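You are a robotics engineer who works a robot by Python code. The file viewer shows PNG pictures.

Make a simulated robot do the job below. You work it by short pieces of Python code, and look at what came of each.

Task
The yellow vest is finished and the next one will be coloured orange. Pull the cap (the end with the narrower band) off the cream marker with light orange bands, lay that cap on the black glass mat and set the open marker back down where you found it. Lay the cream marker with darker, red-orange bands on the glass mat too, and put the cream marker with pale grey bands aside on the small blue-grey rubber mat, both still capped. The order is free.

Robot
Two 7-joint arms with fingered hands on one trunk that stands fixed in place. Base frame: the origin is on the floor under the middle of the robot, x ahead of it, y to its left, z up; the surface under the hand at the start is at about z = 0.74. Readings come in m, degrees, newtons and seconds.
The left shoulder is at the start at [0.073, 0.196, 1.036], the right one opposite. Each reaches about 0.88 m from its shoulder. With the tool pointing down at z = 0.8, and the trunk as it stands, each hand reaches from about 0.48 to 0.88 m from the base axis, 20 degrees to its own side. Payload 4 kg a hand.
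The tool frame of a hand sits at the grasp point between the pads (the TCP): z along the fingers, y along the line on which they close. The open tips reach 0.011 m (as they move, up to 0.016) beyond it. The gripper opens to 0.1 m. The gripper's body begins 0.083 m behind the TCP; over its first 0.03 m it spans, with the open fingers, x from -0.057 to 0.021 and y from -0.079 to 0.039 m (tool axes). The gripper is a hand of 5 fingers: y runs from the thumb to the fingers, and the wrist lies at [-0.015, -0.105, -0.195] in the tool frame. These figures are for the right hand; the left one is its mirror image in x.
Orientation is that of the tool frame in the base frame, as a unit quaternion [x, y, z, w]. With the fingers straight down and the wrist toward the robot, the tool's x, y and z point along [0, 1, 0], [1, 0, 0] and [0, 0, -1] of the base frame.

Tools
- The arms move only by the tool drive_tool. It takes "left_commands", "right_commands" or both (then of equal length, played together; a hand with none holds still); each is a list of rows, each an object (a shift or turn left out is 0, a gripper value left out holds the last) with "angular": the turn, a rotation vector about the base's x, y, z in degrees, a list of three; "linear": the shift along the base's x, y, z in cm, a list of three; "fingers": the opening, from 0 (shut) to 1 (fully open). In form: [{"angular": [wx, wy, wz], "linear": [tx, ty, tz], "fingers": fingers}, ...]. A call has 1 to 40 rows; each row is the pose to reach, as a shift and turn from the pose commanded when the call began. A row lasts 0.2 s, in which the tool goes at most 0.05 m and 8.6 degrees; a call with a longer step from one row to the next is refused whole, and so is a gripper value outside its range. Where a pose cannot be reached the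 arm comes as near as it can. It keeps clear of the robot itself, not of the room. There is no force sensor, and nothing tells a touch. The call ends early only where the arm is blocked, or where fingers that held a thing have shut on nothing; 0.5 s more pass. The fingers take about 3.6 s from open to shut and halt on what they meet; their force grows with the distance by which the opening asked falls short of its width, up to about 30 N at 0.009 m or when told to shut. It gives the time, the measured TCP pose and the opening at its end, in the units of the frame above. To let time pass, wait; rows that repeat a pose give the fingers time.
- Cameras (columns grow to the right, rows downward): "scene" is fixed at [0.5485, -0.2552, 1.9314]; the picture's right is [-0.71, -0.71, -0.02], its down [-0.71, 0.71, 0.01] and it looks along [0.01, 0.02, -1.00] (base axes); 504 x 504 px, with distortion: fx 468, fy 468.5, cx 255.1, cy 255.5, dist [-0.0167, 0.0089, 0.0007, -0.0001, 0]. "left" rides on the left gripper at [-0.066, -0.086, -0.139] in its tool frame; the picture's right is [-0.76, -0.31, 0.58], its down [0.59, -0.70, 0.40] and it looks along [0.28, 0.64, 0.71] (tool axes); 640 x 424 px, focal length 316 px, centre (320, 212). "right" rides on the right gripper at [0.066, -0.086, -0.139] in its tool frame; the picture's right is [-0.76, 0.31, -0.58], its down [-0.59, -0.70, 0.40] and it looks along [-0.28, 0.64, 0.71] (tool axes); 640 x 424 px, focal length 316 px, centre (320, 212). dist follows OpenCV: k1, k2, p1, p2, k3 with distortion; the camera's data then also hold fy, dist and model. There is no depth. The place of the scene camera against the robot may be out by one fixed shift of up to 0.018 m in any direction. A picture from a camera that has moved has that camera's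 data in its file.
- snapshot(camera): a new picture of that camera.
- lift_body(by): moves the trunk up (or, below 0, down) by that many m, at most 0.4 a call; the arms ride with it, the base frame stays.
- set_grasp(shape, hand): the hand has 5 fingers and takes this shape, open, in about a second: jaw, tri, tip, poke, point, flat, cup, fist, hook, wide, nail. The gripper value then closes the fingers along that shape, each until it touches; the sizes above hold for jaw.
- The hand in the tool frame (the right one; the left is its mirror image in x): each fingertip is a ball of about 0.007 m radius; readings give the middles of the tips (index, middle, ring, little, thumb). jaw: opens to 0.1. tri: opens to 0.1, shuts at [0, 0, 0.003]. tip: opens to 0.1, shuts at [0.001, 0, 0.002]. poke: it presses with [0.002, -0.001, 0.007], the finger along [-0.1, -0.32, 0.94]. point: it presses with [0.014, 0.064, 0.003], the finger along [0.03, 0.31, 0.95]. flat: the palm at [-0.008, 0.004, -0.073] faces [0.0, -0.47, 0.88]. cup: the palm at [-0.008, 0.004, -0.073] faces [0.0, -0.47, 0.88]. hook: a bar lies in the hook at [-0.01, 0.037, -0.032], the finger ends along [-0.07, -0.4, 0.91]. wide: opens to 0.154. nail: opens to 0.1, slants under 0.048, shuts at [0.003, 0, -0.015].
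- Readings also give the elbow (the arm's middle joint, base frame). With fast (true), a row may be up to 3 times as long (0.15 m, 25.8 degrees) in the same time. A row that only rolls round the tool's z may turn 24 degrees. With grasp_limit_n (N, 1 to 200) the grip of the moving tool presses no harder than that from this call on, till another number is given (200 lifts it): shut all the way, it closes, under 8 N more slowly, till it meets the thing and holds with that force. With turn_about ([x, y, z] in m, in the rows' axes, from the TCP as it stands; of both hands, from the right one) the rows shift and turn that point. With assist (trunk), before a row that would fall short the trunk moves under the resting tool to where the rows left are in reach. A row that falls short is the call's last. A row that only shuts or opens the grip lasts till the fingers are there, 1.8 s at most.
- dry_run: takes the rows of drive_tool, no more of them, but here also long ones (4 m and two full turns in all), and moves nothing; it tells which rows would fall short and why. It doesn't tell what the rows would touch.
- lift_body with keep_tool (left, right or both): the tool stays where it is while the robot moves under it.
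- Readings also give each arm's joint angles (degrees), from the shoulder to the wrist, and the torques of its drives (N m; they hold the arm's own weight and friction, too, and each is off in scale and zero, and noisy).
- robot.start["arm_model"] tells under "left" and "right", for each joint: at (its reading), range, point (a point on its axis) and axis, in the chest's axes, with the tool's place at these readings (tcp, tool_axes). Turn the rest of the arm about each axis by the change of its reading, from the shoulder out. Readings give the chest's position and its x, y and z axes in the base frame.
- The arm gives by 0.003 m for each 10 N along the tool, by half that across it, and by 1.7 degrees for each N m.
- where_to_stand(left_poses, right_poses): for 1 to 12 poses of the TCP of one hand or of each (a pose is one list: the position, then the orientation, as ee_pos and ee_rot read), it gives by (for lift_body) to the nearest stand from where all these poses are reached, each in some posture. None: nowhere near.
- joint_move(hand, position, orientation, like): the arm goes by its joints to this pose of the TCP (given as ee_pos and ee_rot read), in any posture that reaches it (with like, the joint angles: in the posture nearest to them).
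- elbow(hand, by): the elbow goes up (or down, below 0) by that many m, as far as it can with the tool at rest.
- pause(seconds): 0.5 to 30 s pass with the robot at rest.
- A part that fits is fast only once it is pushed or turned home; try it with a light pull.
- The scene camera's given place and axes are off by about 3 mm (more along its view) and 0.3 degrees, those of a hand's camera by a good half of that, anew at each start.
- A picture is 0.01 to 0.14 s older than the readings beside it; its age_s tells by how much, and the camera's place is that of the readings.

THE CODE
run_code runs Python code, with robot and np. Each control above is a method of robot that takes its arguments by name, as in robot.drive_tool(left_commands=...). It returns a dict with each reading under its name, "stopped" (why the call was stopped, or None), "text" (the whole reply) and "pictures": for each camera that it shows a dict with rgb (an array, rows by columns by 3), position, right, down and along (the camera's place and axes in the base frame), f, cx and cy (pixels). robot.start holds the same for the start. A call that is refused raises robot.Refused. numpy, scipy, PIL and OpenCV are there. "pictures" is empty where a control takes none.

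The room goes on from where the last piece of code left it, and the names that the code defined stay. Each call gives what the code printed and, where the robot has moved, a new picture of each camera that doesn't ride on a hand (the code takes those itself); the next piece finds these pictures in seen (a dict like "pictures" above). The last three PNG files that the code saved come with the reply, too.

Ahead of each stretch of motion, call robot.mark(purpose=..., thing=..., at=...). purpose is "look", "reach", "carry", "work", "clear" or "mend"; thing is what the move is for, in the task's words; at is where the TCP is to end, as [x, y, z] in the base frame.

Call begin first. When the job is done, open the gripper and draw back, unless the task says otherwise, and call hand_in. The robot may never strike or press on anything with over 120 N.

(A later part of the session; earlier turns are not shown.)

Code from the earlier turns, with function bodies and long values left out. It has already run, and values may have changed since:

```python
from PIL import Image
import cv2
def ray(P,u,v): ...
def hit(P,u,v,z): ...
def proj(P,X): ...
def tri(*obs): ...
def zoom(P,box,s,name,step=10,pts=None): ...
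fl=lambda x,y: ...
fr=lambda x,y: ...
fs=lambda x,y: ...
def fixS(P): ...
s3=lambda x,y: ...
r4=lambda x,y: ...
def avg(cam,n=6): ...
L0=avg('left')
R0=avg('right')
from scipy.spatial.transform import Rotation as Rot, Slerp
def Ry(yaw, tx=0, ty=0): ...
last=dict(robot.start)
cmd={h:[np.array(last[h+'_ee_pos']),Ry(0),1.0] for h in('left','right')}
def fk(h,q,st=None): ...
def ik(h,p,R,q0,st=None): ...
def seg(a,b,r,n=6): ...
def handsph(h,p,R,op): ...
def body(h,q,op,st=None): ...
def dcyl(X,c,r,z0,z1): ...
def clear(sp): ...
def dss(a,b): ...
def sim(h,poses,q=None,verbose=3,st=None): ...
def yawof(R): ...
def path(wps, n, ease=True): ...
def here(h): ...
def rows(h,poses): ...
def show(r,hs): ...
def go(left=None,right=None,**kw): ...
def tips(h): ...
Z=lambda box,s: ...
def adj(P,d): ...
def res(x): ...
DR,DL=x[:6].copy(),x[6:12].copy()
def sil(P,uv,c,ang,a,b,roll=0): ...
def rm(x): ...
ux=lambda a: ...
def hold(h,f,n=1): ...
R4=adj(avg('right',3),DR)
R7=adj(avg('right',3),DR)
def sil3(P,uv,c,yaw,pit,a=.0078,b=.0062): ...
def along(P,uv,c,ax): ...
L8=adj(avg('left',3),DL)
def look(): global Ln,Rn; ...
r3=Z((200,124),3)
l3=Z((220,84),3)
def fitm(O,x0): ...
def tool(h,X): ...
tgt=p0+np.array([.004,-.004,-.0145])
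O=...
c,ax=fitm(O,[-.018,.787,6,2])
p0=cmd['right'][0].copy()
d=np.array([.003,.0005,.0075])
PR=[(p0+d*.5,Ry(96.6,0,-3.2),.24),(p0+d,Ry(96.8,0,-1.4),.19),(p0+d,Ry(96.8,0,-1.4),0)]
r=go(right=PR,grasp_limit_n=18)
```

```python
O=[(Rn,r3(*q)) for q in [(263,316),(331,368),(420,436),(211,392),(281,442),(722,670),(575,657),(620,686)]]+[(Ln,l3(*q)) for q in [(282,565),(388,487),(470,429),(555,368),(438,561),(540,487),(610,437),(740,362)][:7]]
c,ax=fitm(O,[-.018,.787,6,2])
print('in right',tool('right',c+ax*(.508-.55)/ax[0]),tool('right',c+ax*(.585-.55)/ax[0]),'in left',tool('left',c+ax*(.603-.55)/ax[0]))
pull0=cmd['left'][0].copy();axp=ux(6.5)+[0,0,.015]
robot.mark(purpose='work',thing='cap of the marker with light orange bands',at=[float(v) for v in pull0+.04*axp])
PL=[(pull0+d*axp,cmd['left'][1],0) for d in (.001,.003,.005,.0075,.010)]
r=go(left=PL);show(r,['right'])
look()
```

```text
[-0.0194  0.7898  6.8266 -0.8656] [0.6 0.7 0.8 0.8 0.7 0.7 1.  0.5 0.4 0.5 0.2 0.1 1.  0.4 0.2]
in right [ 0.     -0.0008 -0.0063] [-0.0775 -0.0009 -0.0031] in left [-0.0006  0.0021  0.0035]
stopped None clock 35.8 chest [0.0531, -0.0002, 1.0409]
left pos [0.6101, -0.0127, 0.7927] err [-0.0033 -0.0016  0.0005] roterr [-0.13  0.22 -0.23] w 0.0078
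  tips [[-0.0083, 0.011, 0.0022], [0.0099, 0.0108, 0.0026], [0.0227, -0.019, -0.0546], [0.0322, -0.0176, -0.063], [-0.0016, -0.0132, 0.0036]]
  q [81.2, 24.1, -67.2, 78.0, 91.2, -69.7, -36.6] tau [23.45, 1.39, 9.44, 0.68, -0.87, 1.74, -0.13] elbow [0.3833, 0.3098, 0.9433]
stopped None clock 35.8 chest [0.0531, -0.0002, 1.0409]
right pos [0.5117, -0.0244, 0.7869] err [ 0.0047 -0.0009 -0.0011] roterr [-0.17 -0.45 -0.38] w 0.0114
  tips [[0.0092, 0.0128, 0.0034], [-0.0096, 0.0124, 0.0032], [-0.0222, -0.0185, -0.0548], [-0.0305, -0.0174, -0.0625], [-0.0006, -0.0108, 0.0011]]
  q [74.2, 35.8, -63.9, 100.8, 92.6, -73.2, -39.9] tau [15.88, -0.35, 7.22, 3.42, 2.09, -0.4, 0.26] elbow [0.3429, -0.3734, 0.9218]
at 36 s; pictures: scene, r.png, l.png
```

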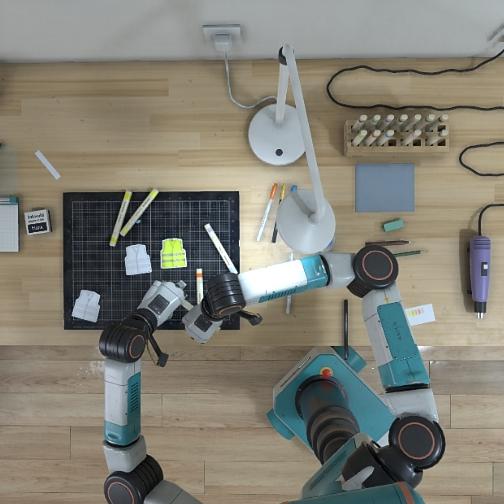

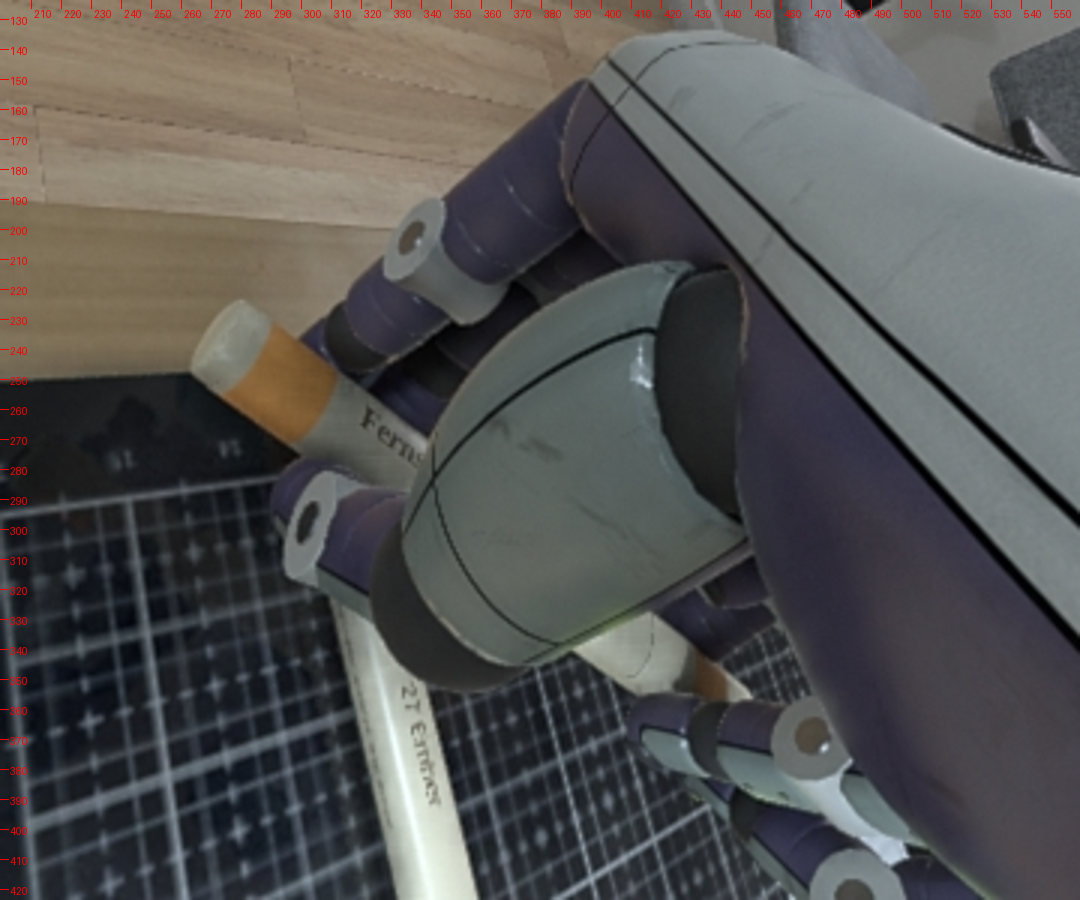

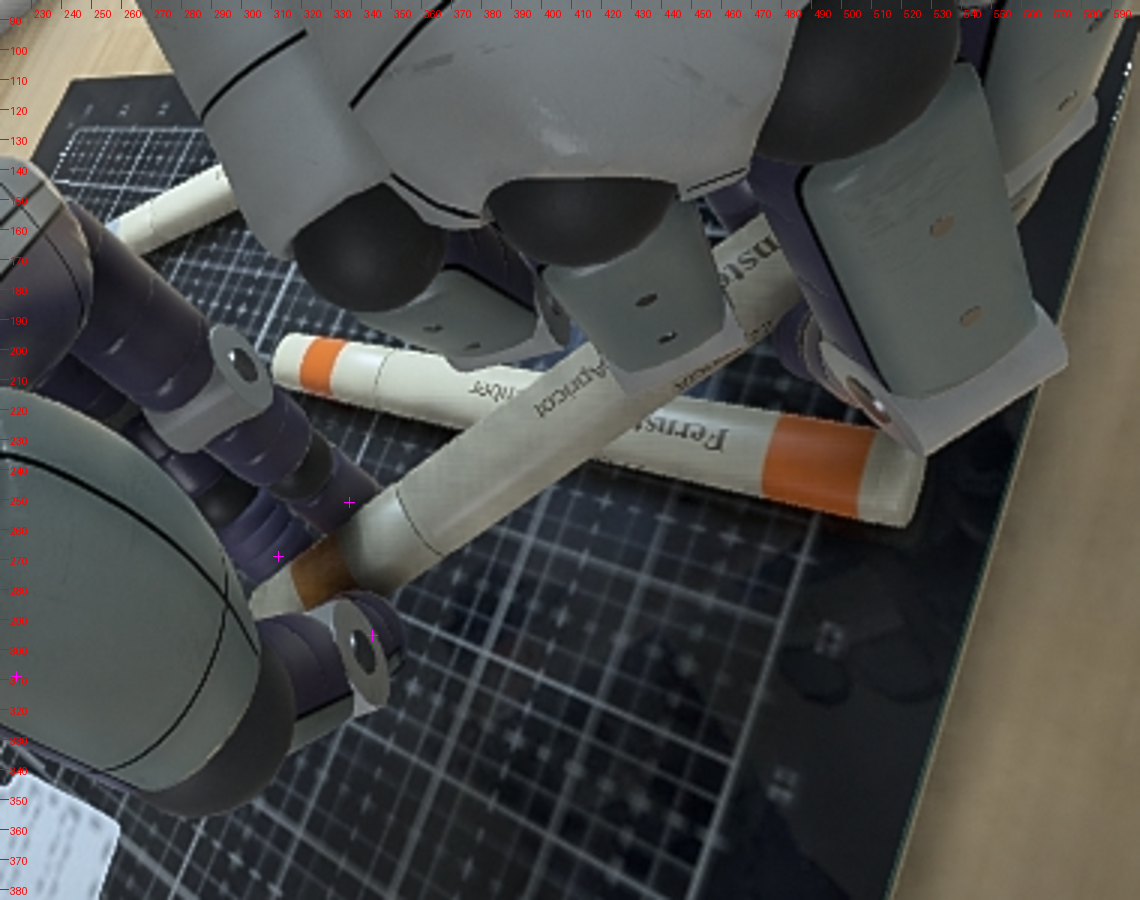

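```python
tau0={'left':np.array([20.9,-.1,8.1,2.85,.5,.6,.13]),'right':np.array([17.6,.9,9.1,1.6,.43,.55,0])}
def force(h):
    q=np.array(last[h+'_joint angles']);J=np.array([(fk(h,q+np.eye(7)[i]*.1)[0]-fk(h,q)[0])/np.radians(.1) for i in range(7)])
    w=np.array([.3,.4,.5,1,2,2,2]);return np.linalg.lstsq(J*w[:,None],(np.array(last[h+'_joint torques'])-tau0[h])*w,rcond=None)[0].round(1)
print(force('left'),force('right'))
PL=[(pull0+d*axp,cmd['left'][1],0) for d in (.0125,.015,.018)]
r=go(left=PL);show(r,['right']);print(force('left'),force('right'))
look()
```

```text
[8.2 0.5 0.3] [-8.1  0.  -0.1]
stopped None clock 36.9 chest [0.0531, -0.0002, 1.0408]
left pos [0.6213, -0.009, 0.7931] err [-0.      0.0012  0.0008] roterr [-0.11 -0.01  0.11] w 0.0072
  tips [[-0.0085, 0.0108, 0.0029], [0.0104, 0.0115, 0.0033], [0.0227, -0.019, -0.0546], [0.0322, -0.0176, -0.063], [0.0007, -0.013, 0.0029]]
  q [81.6, 23.2, -66.8, 75.2, 91.6, -70.2, -38.2] tau [21.0, 0.41, 7.83, 2.53, 0.14, 0.75, 0.05] elbow [0.3838, 0.304, 0.9448]
stopped None clock 36.9 chest [0.0531, -0.0002, 1.0408]
right pos [0.5089, -0.0231, 0.7848] err [ 0.0019  0.0004 -0.0032] roterr [-0.18 -0.22 -0.15] w 0.004
  tips [[0.0083, 0.0063, 0.0019], [-0.0102, 0.0025, 0.0002], [-0.0222, -0.0185, -0.0548], [-0.0305, -0.0174, -0.0625], [0.0015, 0.0006, -0.0016]]
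  q [74.1, 35.9, -64.0, 101.2, 92.7, -73.3, -39.7] tau [17.58, 0.94, 9.15, 2.12, 0.78, 0.41, 0.01] elbow [0.3429, -0.3734, 0.9218]
[ 1.5  0.1 -0.9] [-1.6 -0.3  1.1]
at 37 s; pictures: scene, r.png, l.png
```

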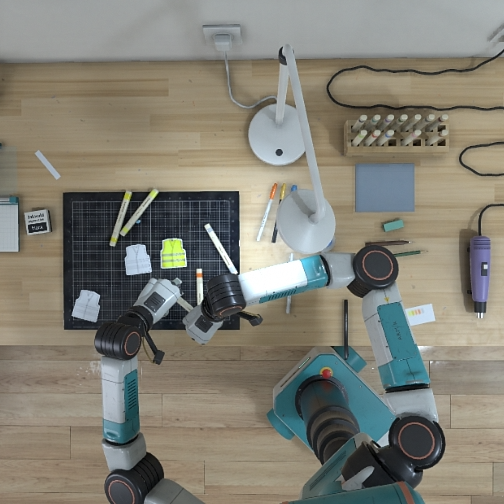

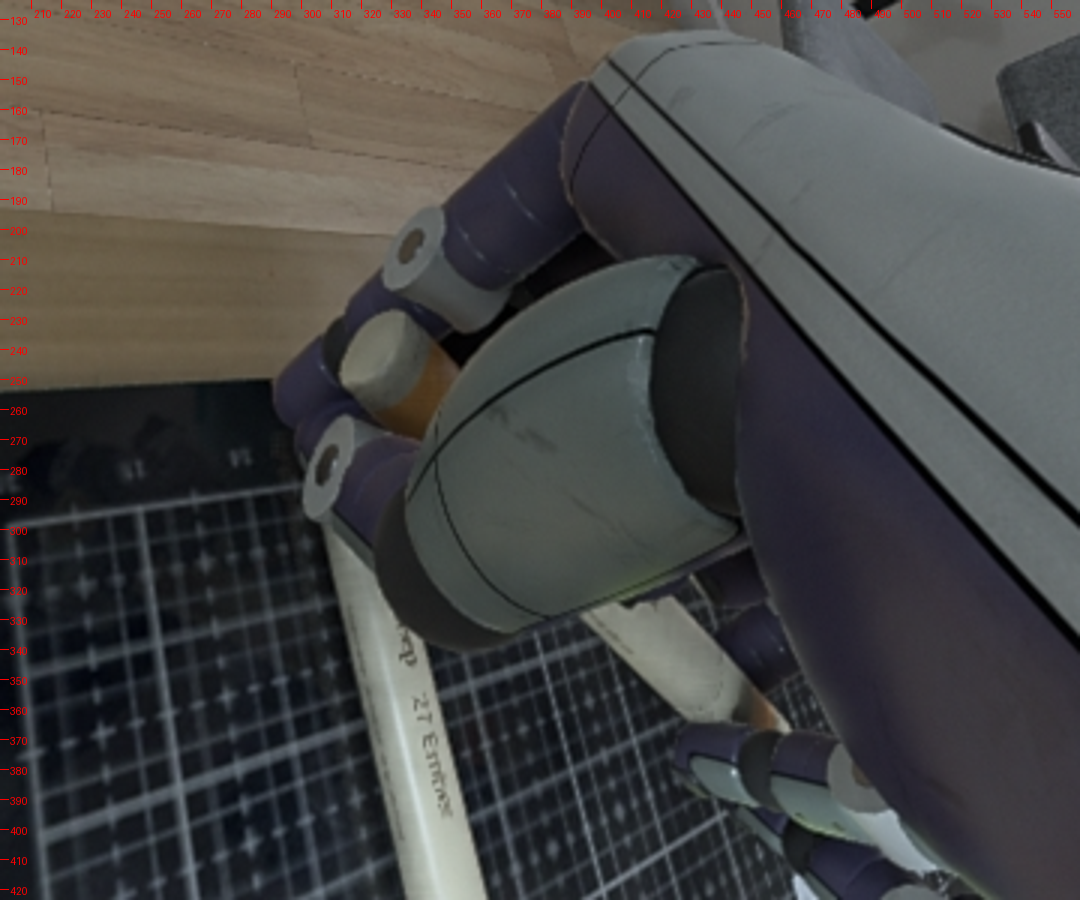

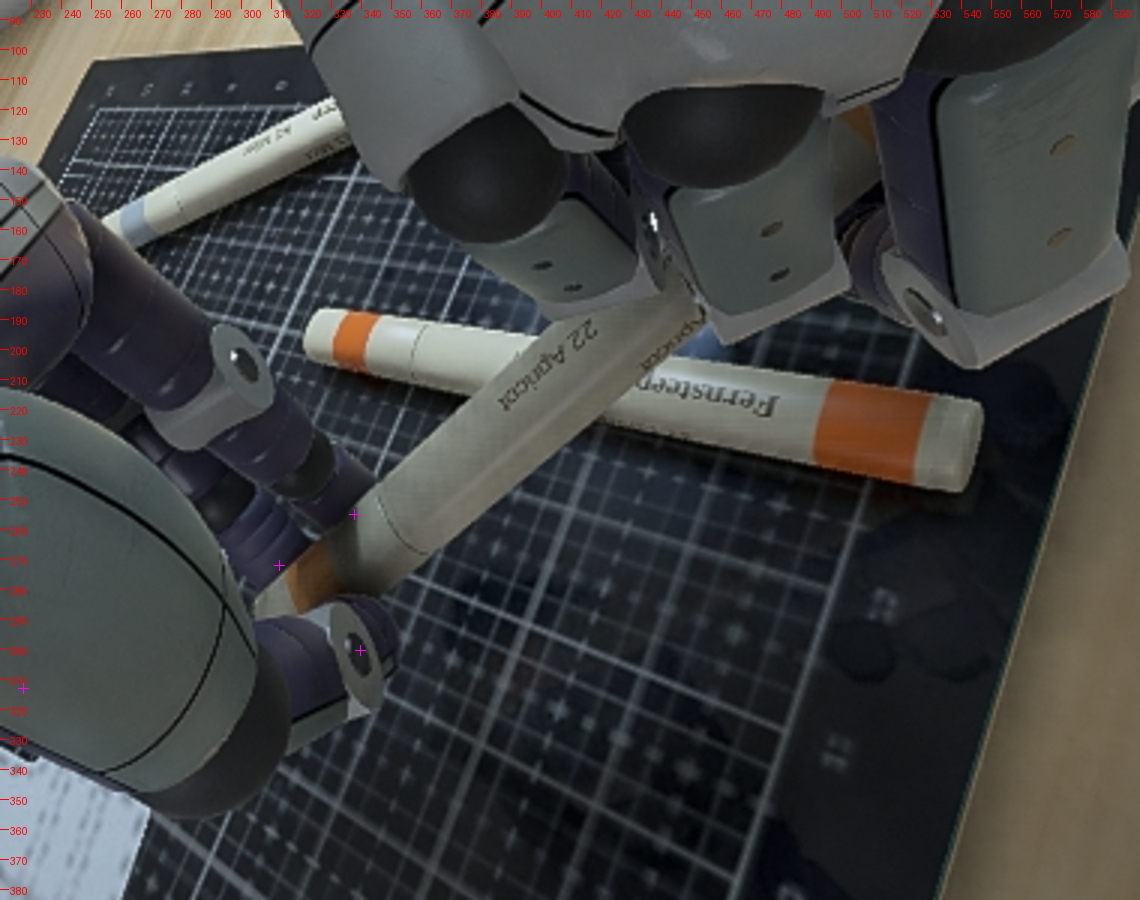

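```python
O=[(Rn,r3(*q)) for q in [(436,338),(369,411),(672,597),(762,692),(585,620),(680,712)]]+[(Ln,l3(*q)) for q in [(286,565),(377,484),(470,400),(545,333),(431,552),(540,468),(620,405),(700,340)]]
c,ax=fitm(O,[-.018,.797,6,-8])
print('in right',tool('right',c+ax*(.508-.55)/ax[0]),'in left',tool('left',c+ax*(.621-.55)/ax[0]))
# mirror comparison of the two hand cameras
g=lambda P,fl_:cv2.cvtColor(np.ascontiguousarray(P['rgb'][:,::-1] if fl_ else P['rgb']),cv2.COLOR_RGB2GRAY).astype(np.float32)
a,b=g(R0,0),g(L0,1)
for (u,v,h) in [(351,173,8),(420,232,14),(271,377,9),(316,390,14),(410,152,8),(340,350,20)]:
    T=cv2.resize(a[v-h:v+h,u-h:u+h],None,fx=5,fy=5,interpolation=cv2.INTER_CUBIC);I=cv2.resize(b[v-h-9:v+h+9,u-h-9:u+h+9],None,fx=5,fy=5,interpolation=cv2.INTER_CUBIC)
    m=cv2.matchTemplate(I,T,cv2.TM_CCOEFF_NORMED);_,mx,_,loc=cv2.minMaxLoc(m);print((u,v),round(mx,2),np.array(loc)/5-9)
def crop(P,fl_=0,box=(230,200,370,340),s=5):
    return Image.fromarray(np.ascontiguousarray(P['rgb'][:,::-1] if fl_ else P['rgb'])).crop(box).resize(((box[2]-box[0])*s,(box[3]-box[1])*s),Image.BICUBIC)
W=Image.new('RGB',(1400,1400))
for i,im in enumerate([crop(R7),crop(R4),crop(Ln,1),crop(L8,1)]): W.paste(im,(i%2*700,i//2*700))
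W.save('a.png')
```

```text
[-0.0172  0.8045  5.8659 -9.6121] [ 1.4  1.1  0.6  0.7  1.   0.9 -0.1  0.4  0.9  1.2  0.6  0.8  0.8  0.6]
in right [-0.      0.0016 -0.0269] in left [-0.0004  0.0009  0.0007]
(351, 173) 0.54 [1.6 0.8]
(420, 232) 0.93 [3. 2.]
(271, 377) 0.72 [-0.4  2.6]
(316, 390) 0.65 [0.6 5. ]
(410, 152) 0.97 [2.6 0.4]
(340, 350) 0.97 [0.  3.2]
at 37 s; pictures: a.png
```

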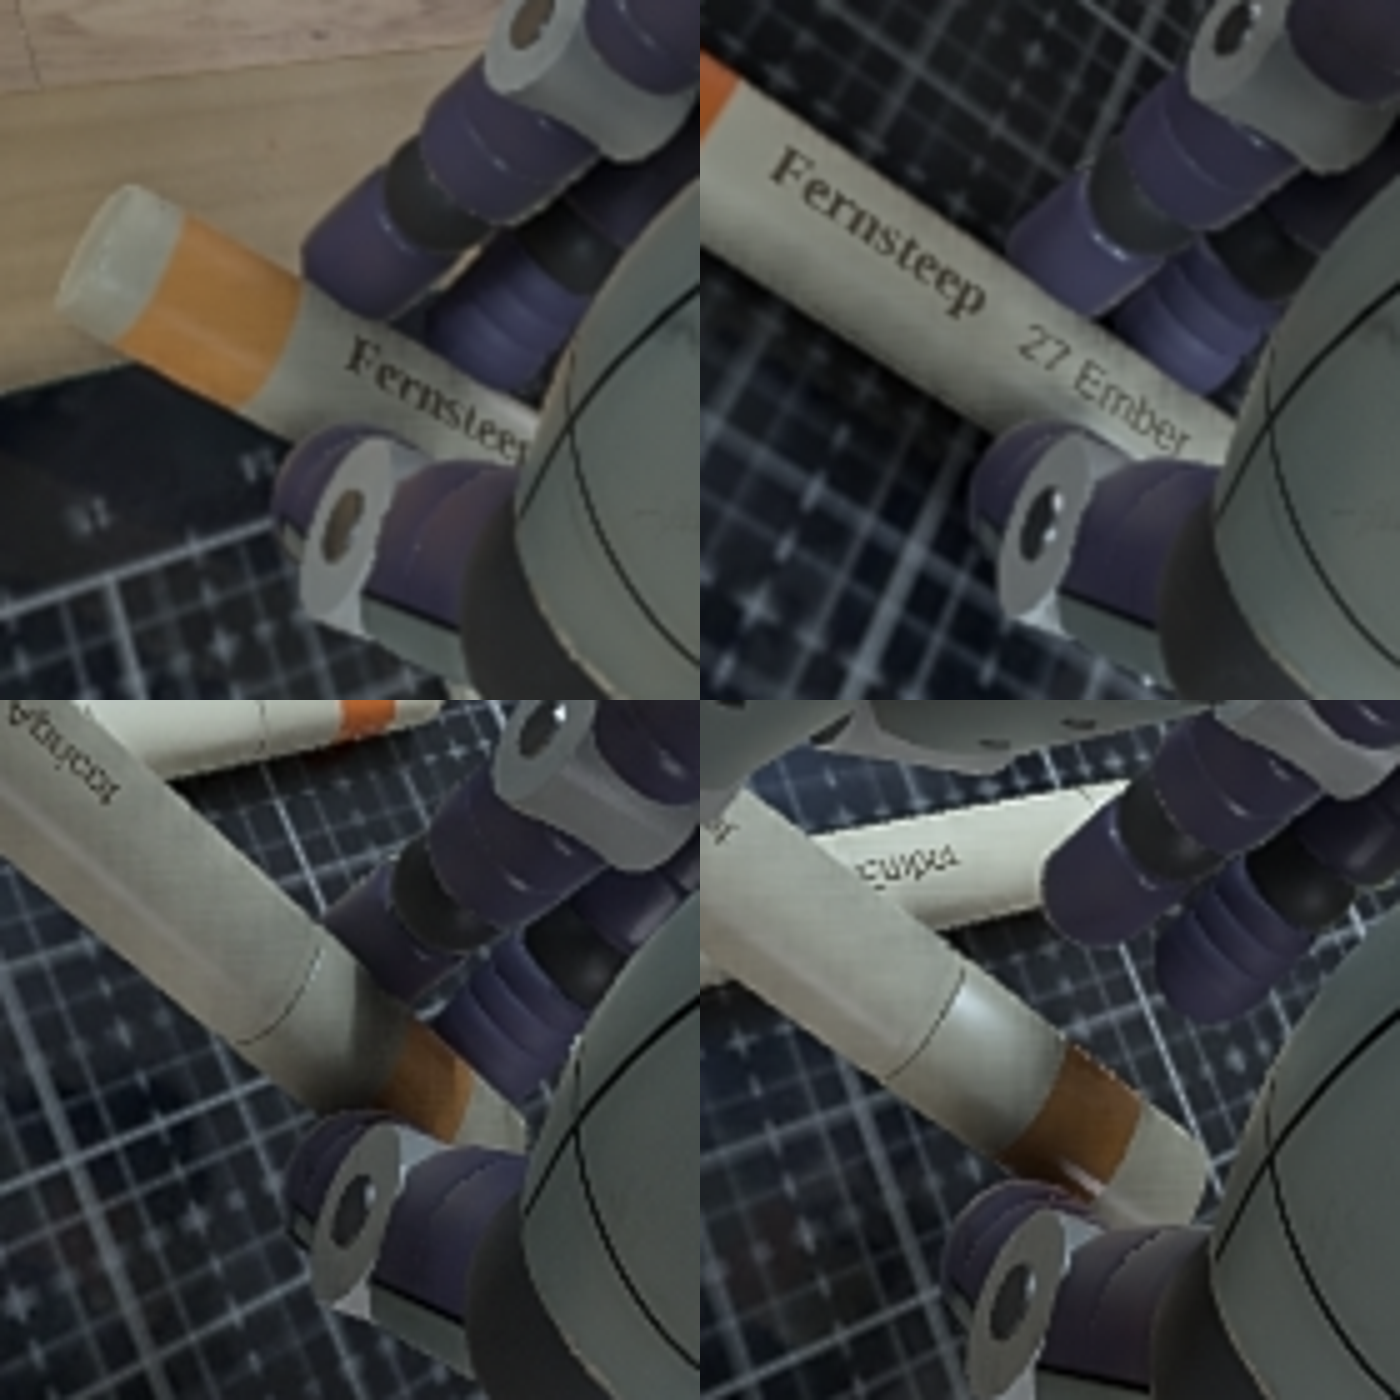

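```python
p0=cmd['right'][0].copy();d=np.array([.011,.0022,.013])
robot.mark(purpose='mend',thing='cream marker with light orange bands',at=[float(v) for v in p0+d])
PR=[(p0+d*s_,Ry(96.8-.5*s_,0,-1.4+6*s_),f) for s_,f in [(0,.07),(0,.14),(.05,.2),(.2,.26),(.5,.28),(.8,.28),(1,.28)]]
print(dss(handsph('right',*PR[-1]),handsph('left',cmd['left'][0],cmd['left'][1],.1)))
r=go(right=PR);show(r,['left'])
look()
```

```text
0.014099181325469688
stopped None clock 39.4 chest [0.0531, -0.0001, 1.0408]
right pos [0.5201, -0.0207, 0.8001] err [ 0.0021  0.0006 -0.0009] roterr [-0.07 -0.13  0.24] w 0.0277
  tips [[0.0092, 0.0209, 0.0045], [-0.0086, 0.0208, 0.0028], [-0.0238, -0.0165, -0.0412], [-0.033, -0.0146, -0.0487], [0.0001, -0.0221, 0.0028]]
  q [76.6, 32.4, -63.5, 93.8, 97.8, -78.3, -40.0] tau [18.48, 0.51, 8.71, 2.16, 0.52, 0.46, 0.06] elbow [0.3564, -0.3591, 0.9255]
stopped None clock 39.4 chest [0.0531, -0.0001, 1.0408]
left pos [0.6205, -0.0095, 0.794] err [-0.0008  0.0007  0.0017] roterr [-0.11 -0.12 -0.  ] w 0.0076
  tips [[-0.0085, 0.0108, 0.0029], [0.0089, 0.0107, 0.004], [0.0227, -0.019, -0.0546], [0.0322, -0.0176, -0.063], [0.0007, -0.013, 0.0029]]
  q [81.6, 23.2, -66.8, 75.1, 91.5, -70.1, -38.4] tau [21.73, -0.27, 7.94, 2.78, 0.55, 0.64, 0.1] elbow [0.3838, 0.304, 0.9448]
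at 39 s; pictures: scene, r.png, l.png
```

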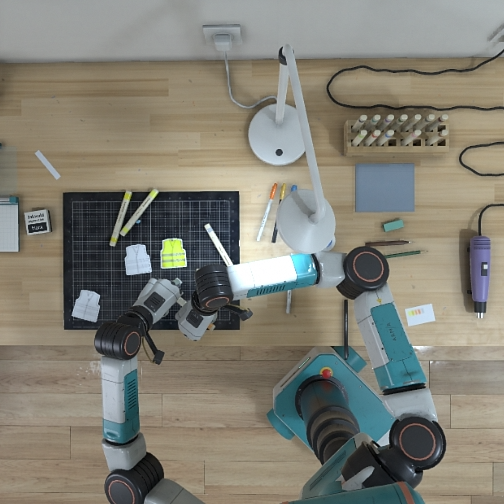

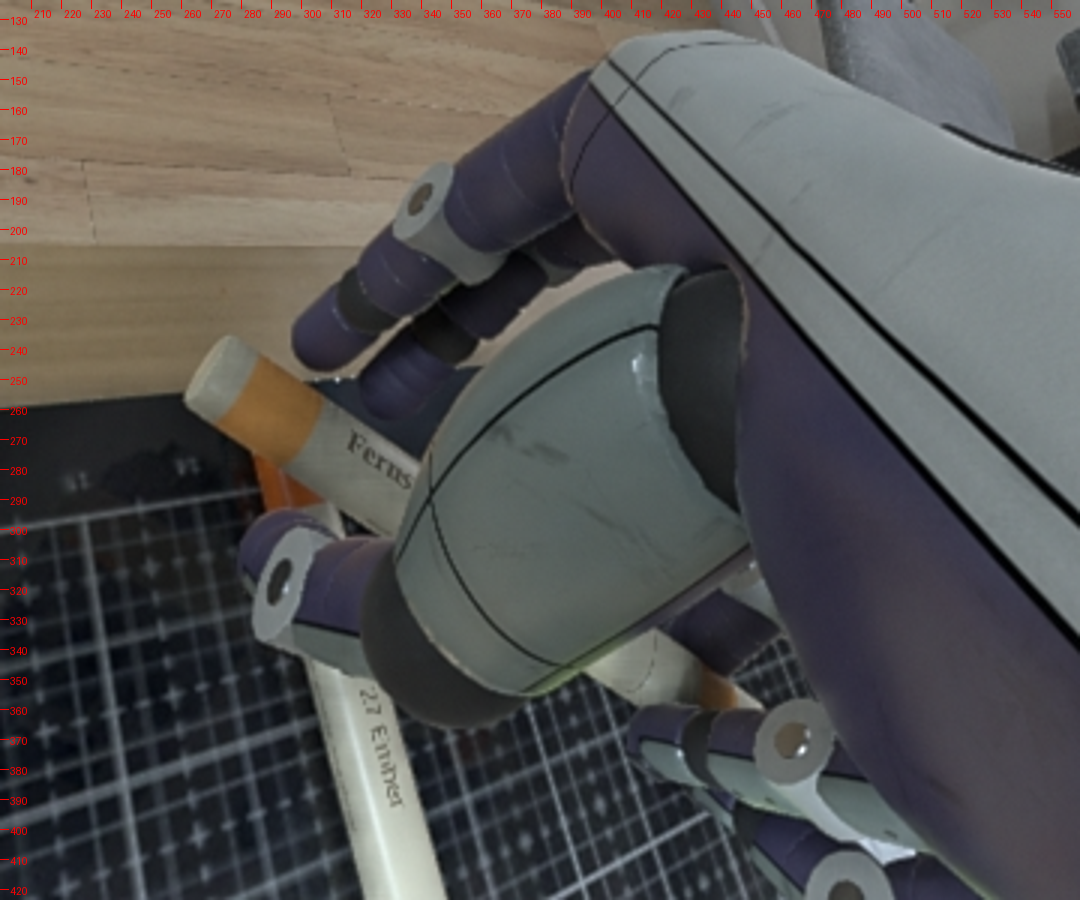

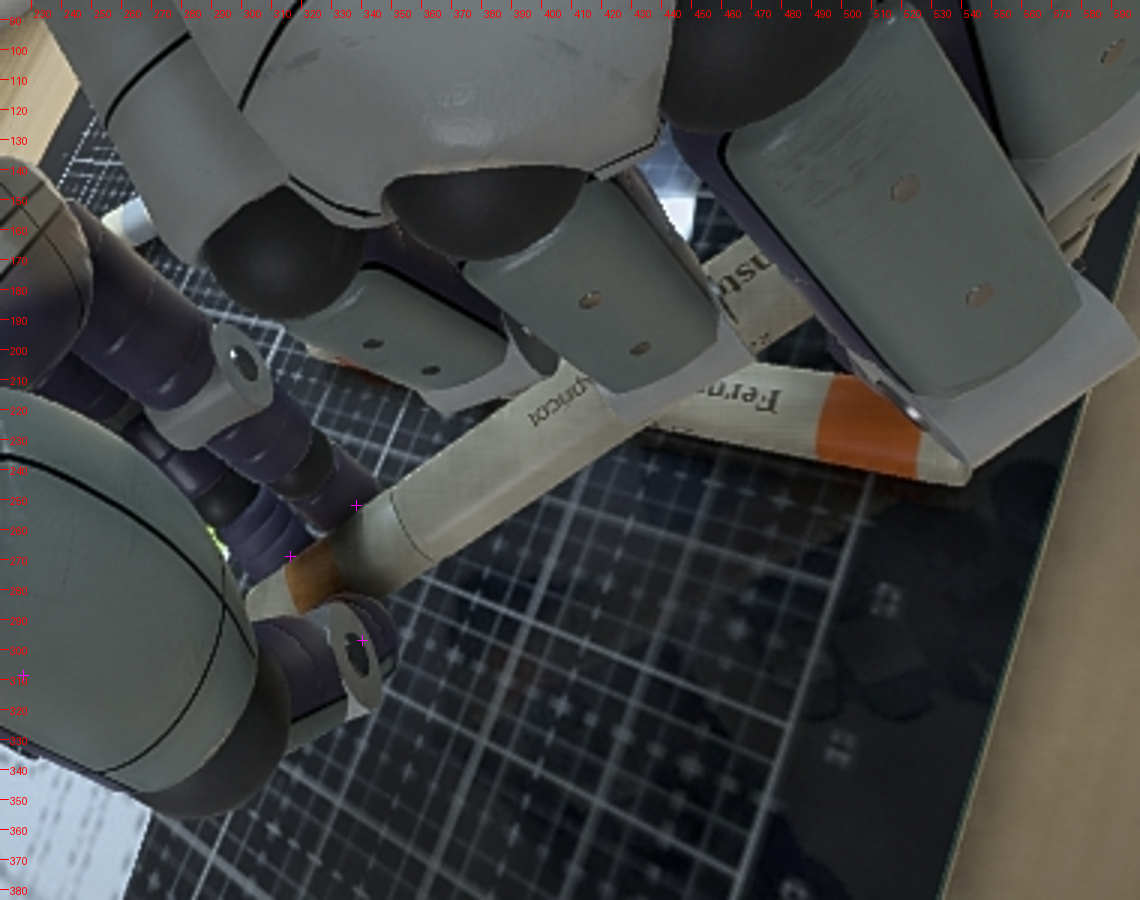

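```python
from scipy.ndimage import map_coordinates,gaussian_filter,median_filter
from scipy.optimize import minimize
G0=np.array([.4776,-.0559,.7462]);GV=ux(-44.786);GU=ux(45.214)
def projN(P,X):
    d=X-P['position'];z=d@P['along'];return np.c_[P['cx']+P['f']*(d@P['right'])/z,P['cy']+P['f']*(d@P['down'])/z]
GP=np.array([G0+.0254*(i*GU+t*GV) for i in range(9) for t in np.arange(0,8,.03)]+[G0+.0254*(t*GU+j*GV) for j in range(9) for t in np.arange(0,8,.03)])
def gridfit(P,polys):
    g=P['rgb'].astype(float).mean(2);m=np.zeros(g.shape,np.uint8)
    for q in polys: cv2.fillPoly(m,[np.array(q,np.int32)],1)
    uv=projN(P,GP);ok=(uv[:,0]>5)&(uv[:,0]<634)&(uv[:,1]>5)&(uv[:,1]<418);X=GP[ok];uv=uv[ok].astype(int);X=X[m[uv[:,1],uv[:,0]]>0]
    x=np.zeros(6);sc=np.array([.001]*3+[.003]*3)
    for sg in(2,1,.6):
        h=gaussian_filter(g,sg)-gaussian_filter(g,6)
        f=lambda x:-map_coordinates(h,(projN(adj(P,x*sc),X)-.5).T[::-1],order=1).mean()/h[m>0].std()+.004*x@x
        s=minimize(f,x,method='Powell');x=s.x
    Q=adj(P,x*sc);print('grid',len(X),round(s.fun,2),'shift',(Q['position']-P['position'])*1000,'rot',np.degrees(x[3:]*.003));return Q,X
Rn=adj(avg('right',3),DR);Ln=adj(avg('left',3),DL)
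PRm=[[r3(*q) for q in [(-100,560),(220,490),(230,650),(300,700),(340,900),(-100,900)]],[r3(*q) for q in [(440,740),(600,710),(700,900),(470,900)]]]
PLm=[[l3(*q) for q in [(420,620),(660,450),(900,500),(800,1020),(300,1020),(320,800)]]]
Rg,XR=gridfit(Rn,PRm);Lg,XL=gridfit(Ln,PLm)
zoom(Rg,(240,215,440,424),6,'r.png',10,XR[::11]);zoom(Lg,(290,150,520,330),6,'l.png',10,XL[::11])
```

```text
grid 699 -2.03 shift [-0.109  -0.4807  1.0049] rot [ 0.08    0.0539 -0.0616]
grid 868 -2.21 shift [-0.6372  1.2424 -1.4178] rot [-0.1507  0.0769  0.0244]
at 39 s; pictures: r.png, l.png
```

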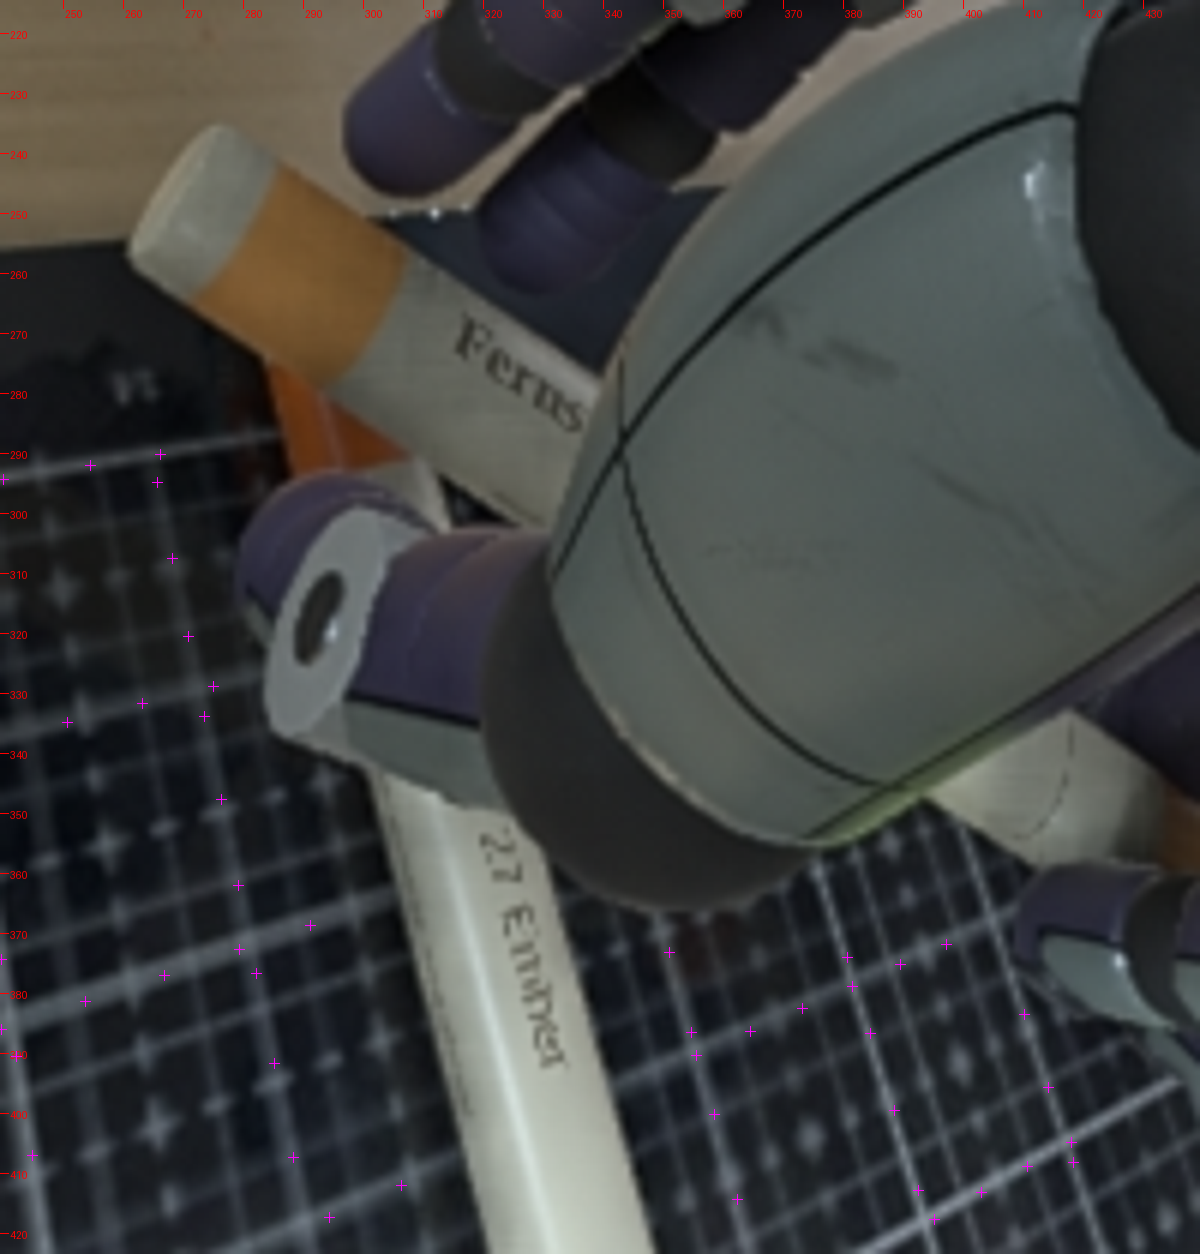

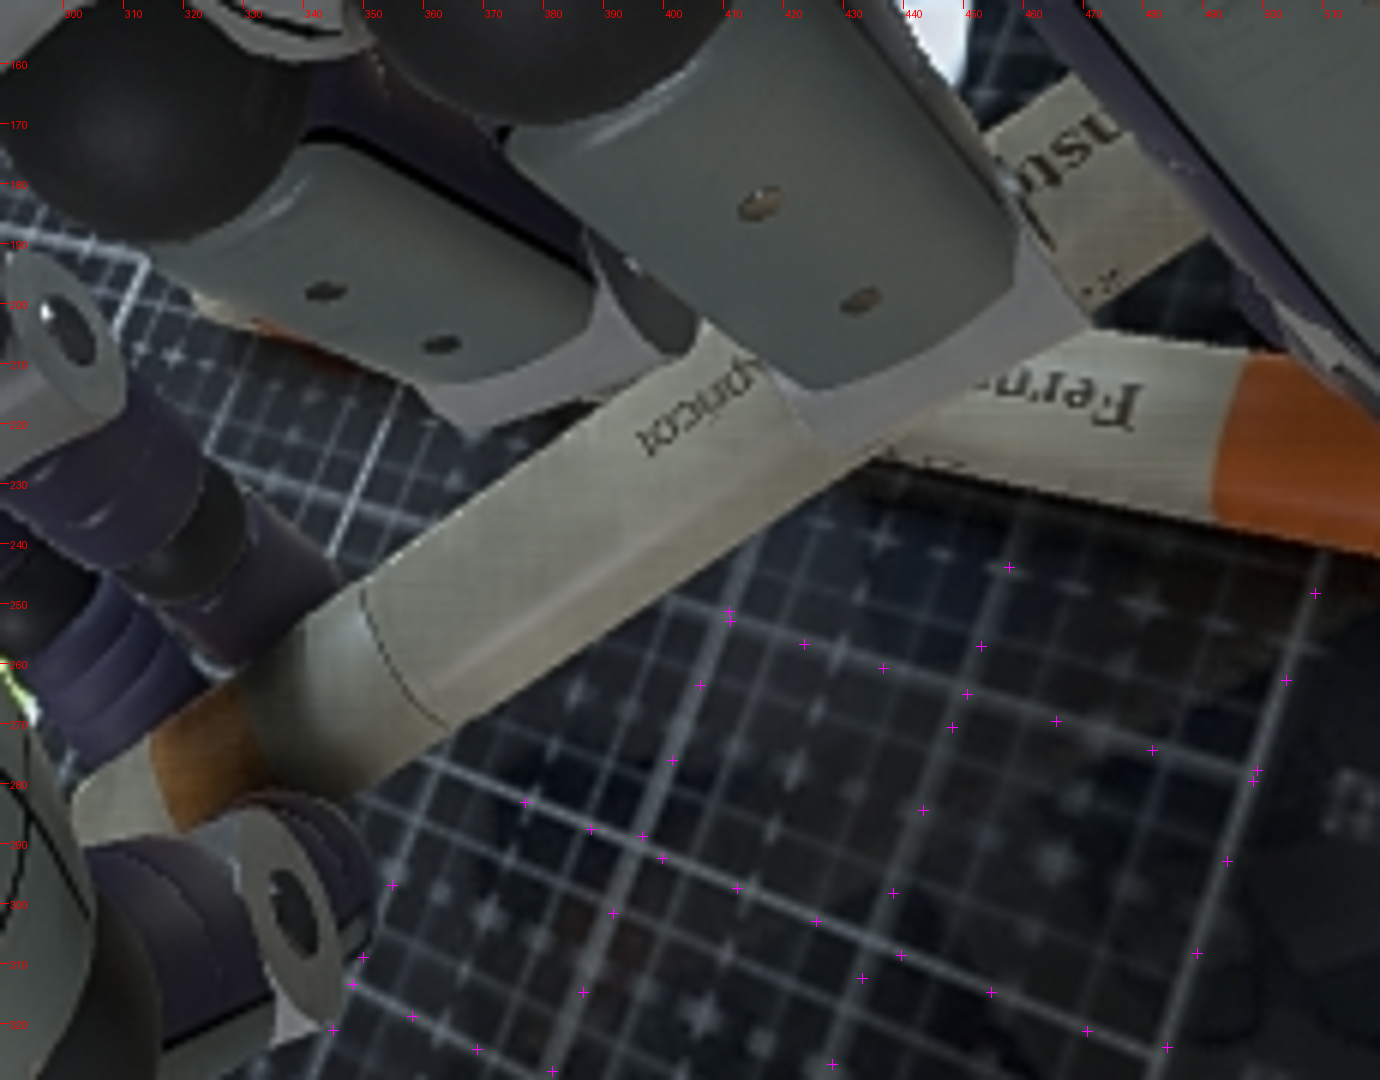

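```python
r6=Z((240,215),6);l6=Z((290,150),6)
O=[(Rg,r6(*q)) for q in [(281,160),(409,248),(598,378),(188,305),(318,392),(515,525),(1075,712),(1160,775),(925,800),(1025,860)]]+[(Lg,l6(*q)) for q in [(152,728),(360,577),(560,428),(1068,77),(990,131),(450,735),(660,598),(850,472),(1098,311),(1205,239)]]
c,ax=fitm(O,[-.018,.79,6,0])
def toolpose(h,Pn,Pg):
    Cn=np.array([Pn['right'],Pn['down'],Pn['along']]).T;Cg=np.array([Pg['right'],Pg['down'],Pg['along']]).T
    D=Cg@np.linalg.inv(Cn);return Pg['position']+D@(np.array(last[h+'_ee_pos'])-Pn['position']),D@Rot.from_quat(last[h+'_ee_rot']).as_matrix()
for h,Pn,Pg in(('right',Rn,Rg),('left',Ln,Lg)):
    p,R=toolpose(h,Pn,Pg);X=c+ax*((p-c)@ax);print(h,p,p-cmd[h][0],'marker in tool',R.T@(X-p),R.T@ax)
    if h=='right':
        for uv,t in [(r6(406,135),0),(r6(540,232),1),(r6(330,570),4)]:
            o,d=ray(Pg,*uv);T=p+R@np.array(last['right_fingertips'][t]);print(' tip resid',R.T@(o+d*((T-o)@d)-T))
print('butt',along(Rg,r6(178,190),c,ax),'seam',along(Lg,l6(405,655),c,ax))
```

```text
[-0.0146  0.7914  5.4072 -1.4269] [0.8 0.9 1.  0.8 0.9 1.  0.9 0.5 1.3 0.7 0.3 0.7 1.3 0.9 0.9 1.  1.  0.9
 1.  0.8]
right [ 0.52   -0.0209  0.8013] [0.002  0.0004 0.0003] marker in tool [-0.0005  0.0035  0.0091] [-0.9984 -0.0209 -0.0523]
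 tip resid [ 0.     -0.0003  0.0003]
 tip resid [ 0.0008 -0.0008  0.001 ]
 tip resid [ 0.0004 -0.0001  0.0002]
left [ 0.6199 -0.0078  0.7923] [-0.0014  0.0024  0.0001] marker in tool [-0.0001  0.0002  0.0027] [0.9992 0.0284 0.0269]
butt [ 0.4934 -0.0199  0.7929] seam [ 0.6029 -0.0096  0.7901]
at 39 s; pictures: none, as the robot has not moved
```

```python
p0=cmd['right'][0].copy();d=np.array([.002,.0035,-.0078])
PR=[(p0+d*s_,Ry(96.3-1.*s_,0,4.6-3.2*s_),f) for s_,f in [(.4,.26),(.8,.235),(1,.22)]]
r=go(right=PR)
def both():
    global Rn,Ln,Rg,Lg
    Rn=adj(avg('right',2),DR);Ln=adj(avg('left',2),DL);Rg,_=gridfit(Rn,PRm);Lg,_=gridfit(Ln,PLm)
def rel():
    for h,Pn,Pg in(('right',Rn,Rg),('left',Ln,Lg)):
        p,R=toolpose(h,Pn,Pg);X=c+ax*((p-c)@ax);print(h,p,p-cmd[h][0],'marker in tool',R.T@(X-p),R.T@ax)
both();rel()
M=[c+t*ax for t in np.arange(-.057,.09,.01)]
zoom(Rg,(240,215,440,424),6,'r.png',10,M);zoom(Lg,(290,150,520,330),6,'l.png',10,M)
```

```text
stopped None clock 40.4 chest [0.053, -0.0002, 1.0409]
right pos [0.5214, -0.0179, 0.7921] err [ 0.0014 -0.0001 -0.0011] roterr [-0.16 -0.03 -0.03] w 0.0219
  tips [[0.0087, 0.0173, 0.0045], [-0.0097, 0.0178, 0.0036], [-0.0228, -0.0172, -0.0414], [-0.0327, -0.0157, -0.0495], [-0.0003, -0.0169, 0.0034]]
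  q [75.5, 33.2, -63.7, 96.2, 94.7, -75.5, -39.3] tau [17.85, 1.3, 9.14, 1.99, 0.54, 0.5, -0.02] elbow [0.3524, -0.3605, 0.9219]
grid 668 -1.99 shift [-1.0864 -0.4745  1.6253] rot [ 0.0628  0.0615 -0.1067]
grid 871 -2.19 shift [-0.6307  1.3019 -1.4726] rot [-0.119   0.0788  0.0024]
right [ 0.5204 -0.0181  0.7939] [ 0.0004 -0.0003  0.0007] marker in tool [0.     0.0007 0.0017] [-1.      0.0009  0.0024]
left [ 0.6197 -0.0079  0.7924] [-0.0016  0.0023  0.0001] marker in tool [-0.0001  0.0001  0.0027] [0.9992 0.0283 0.0265]
at 40 s; pictures: scene, r.png, l.png
```

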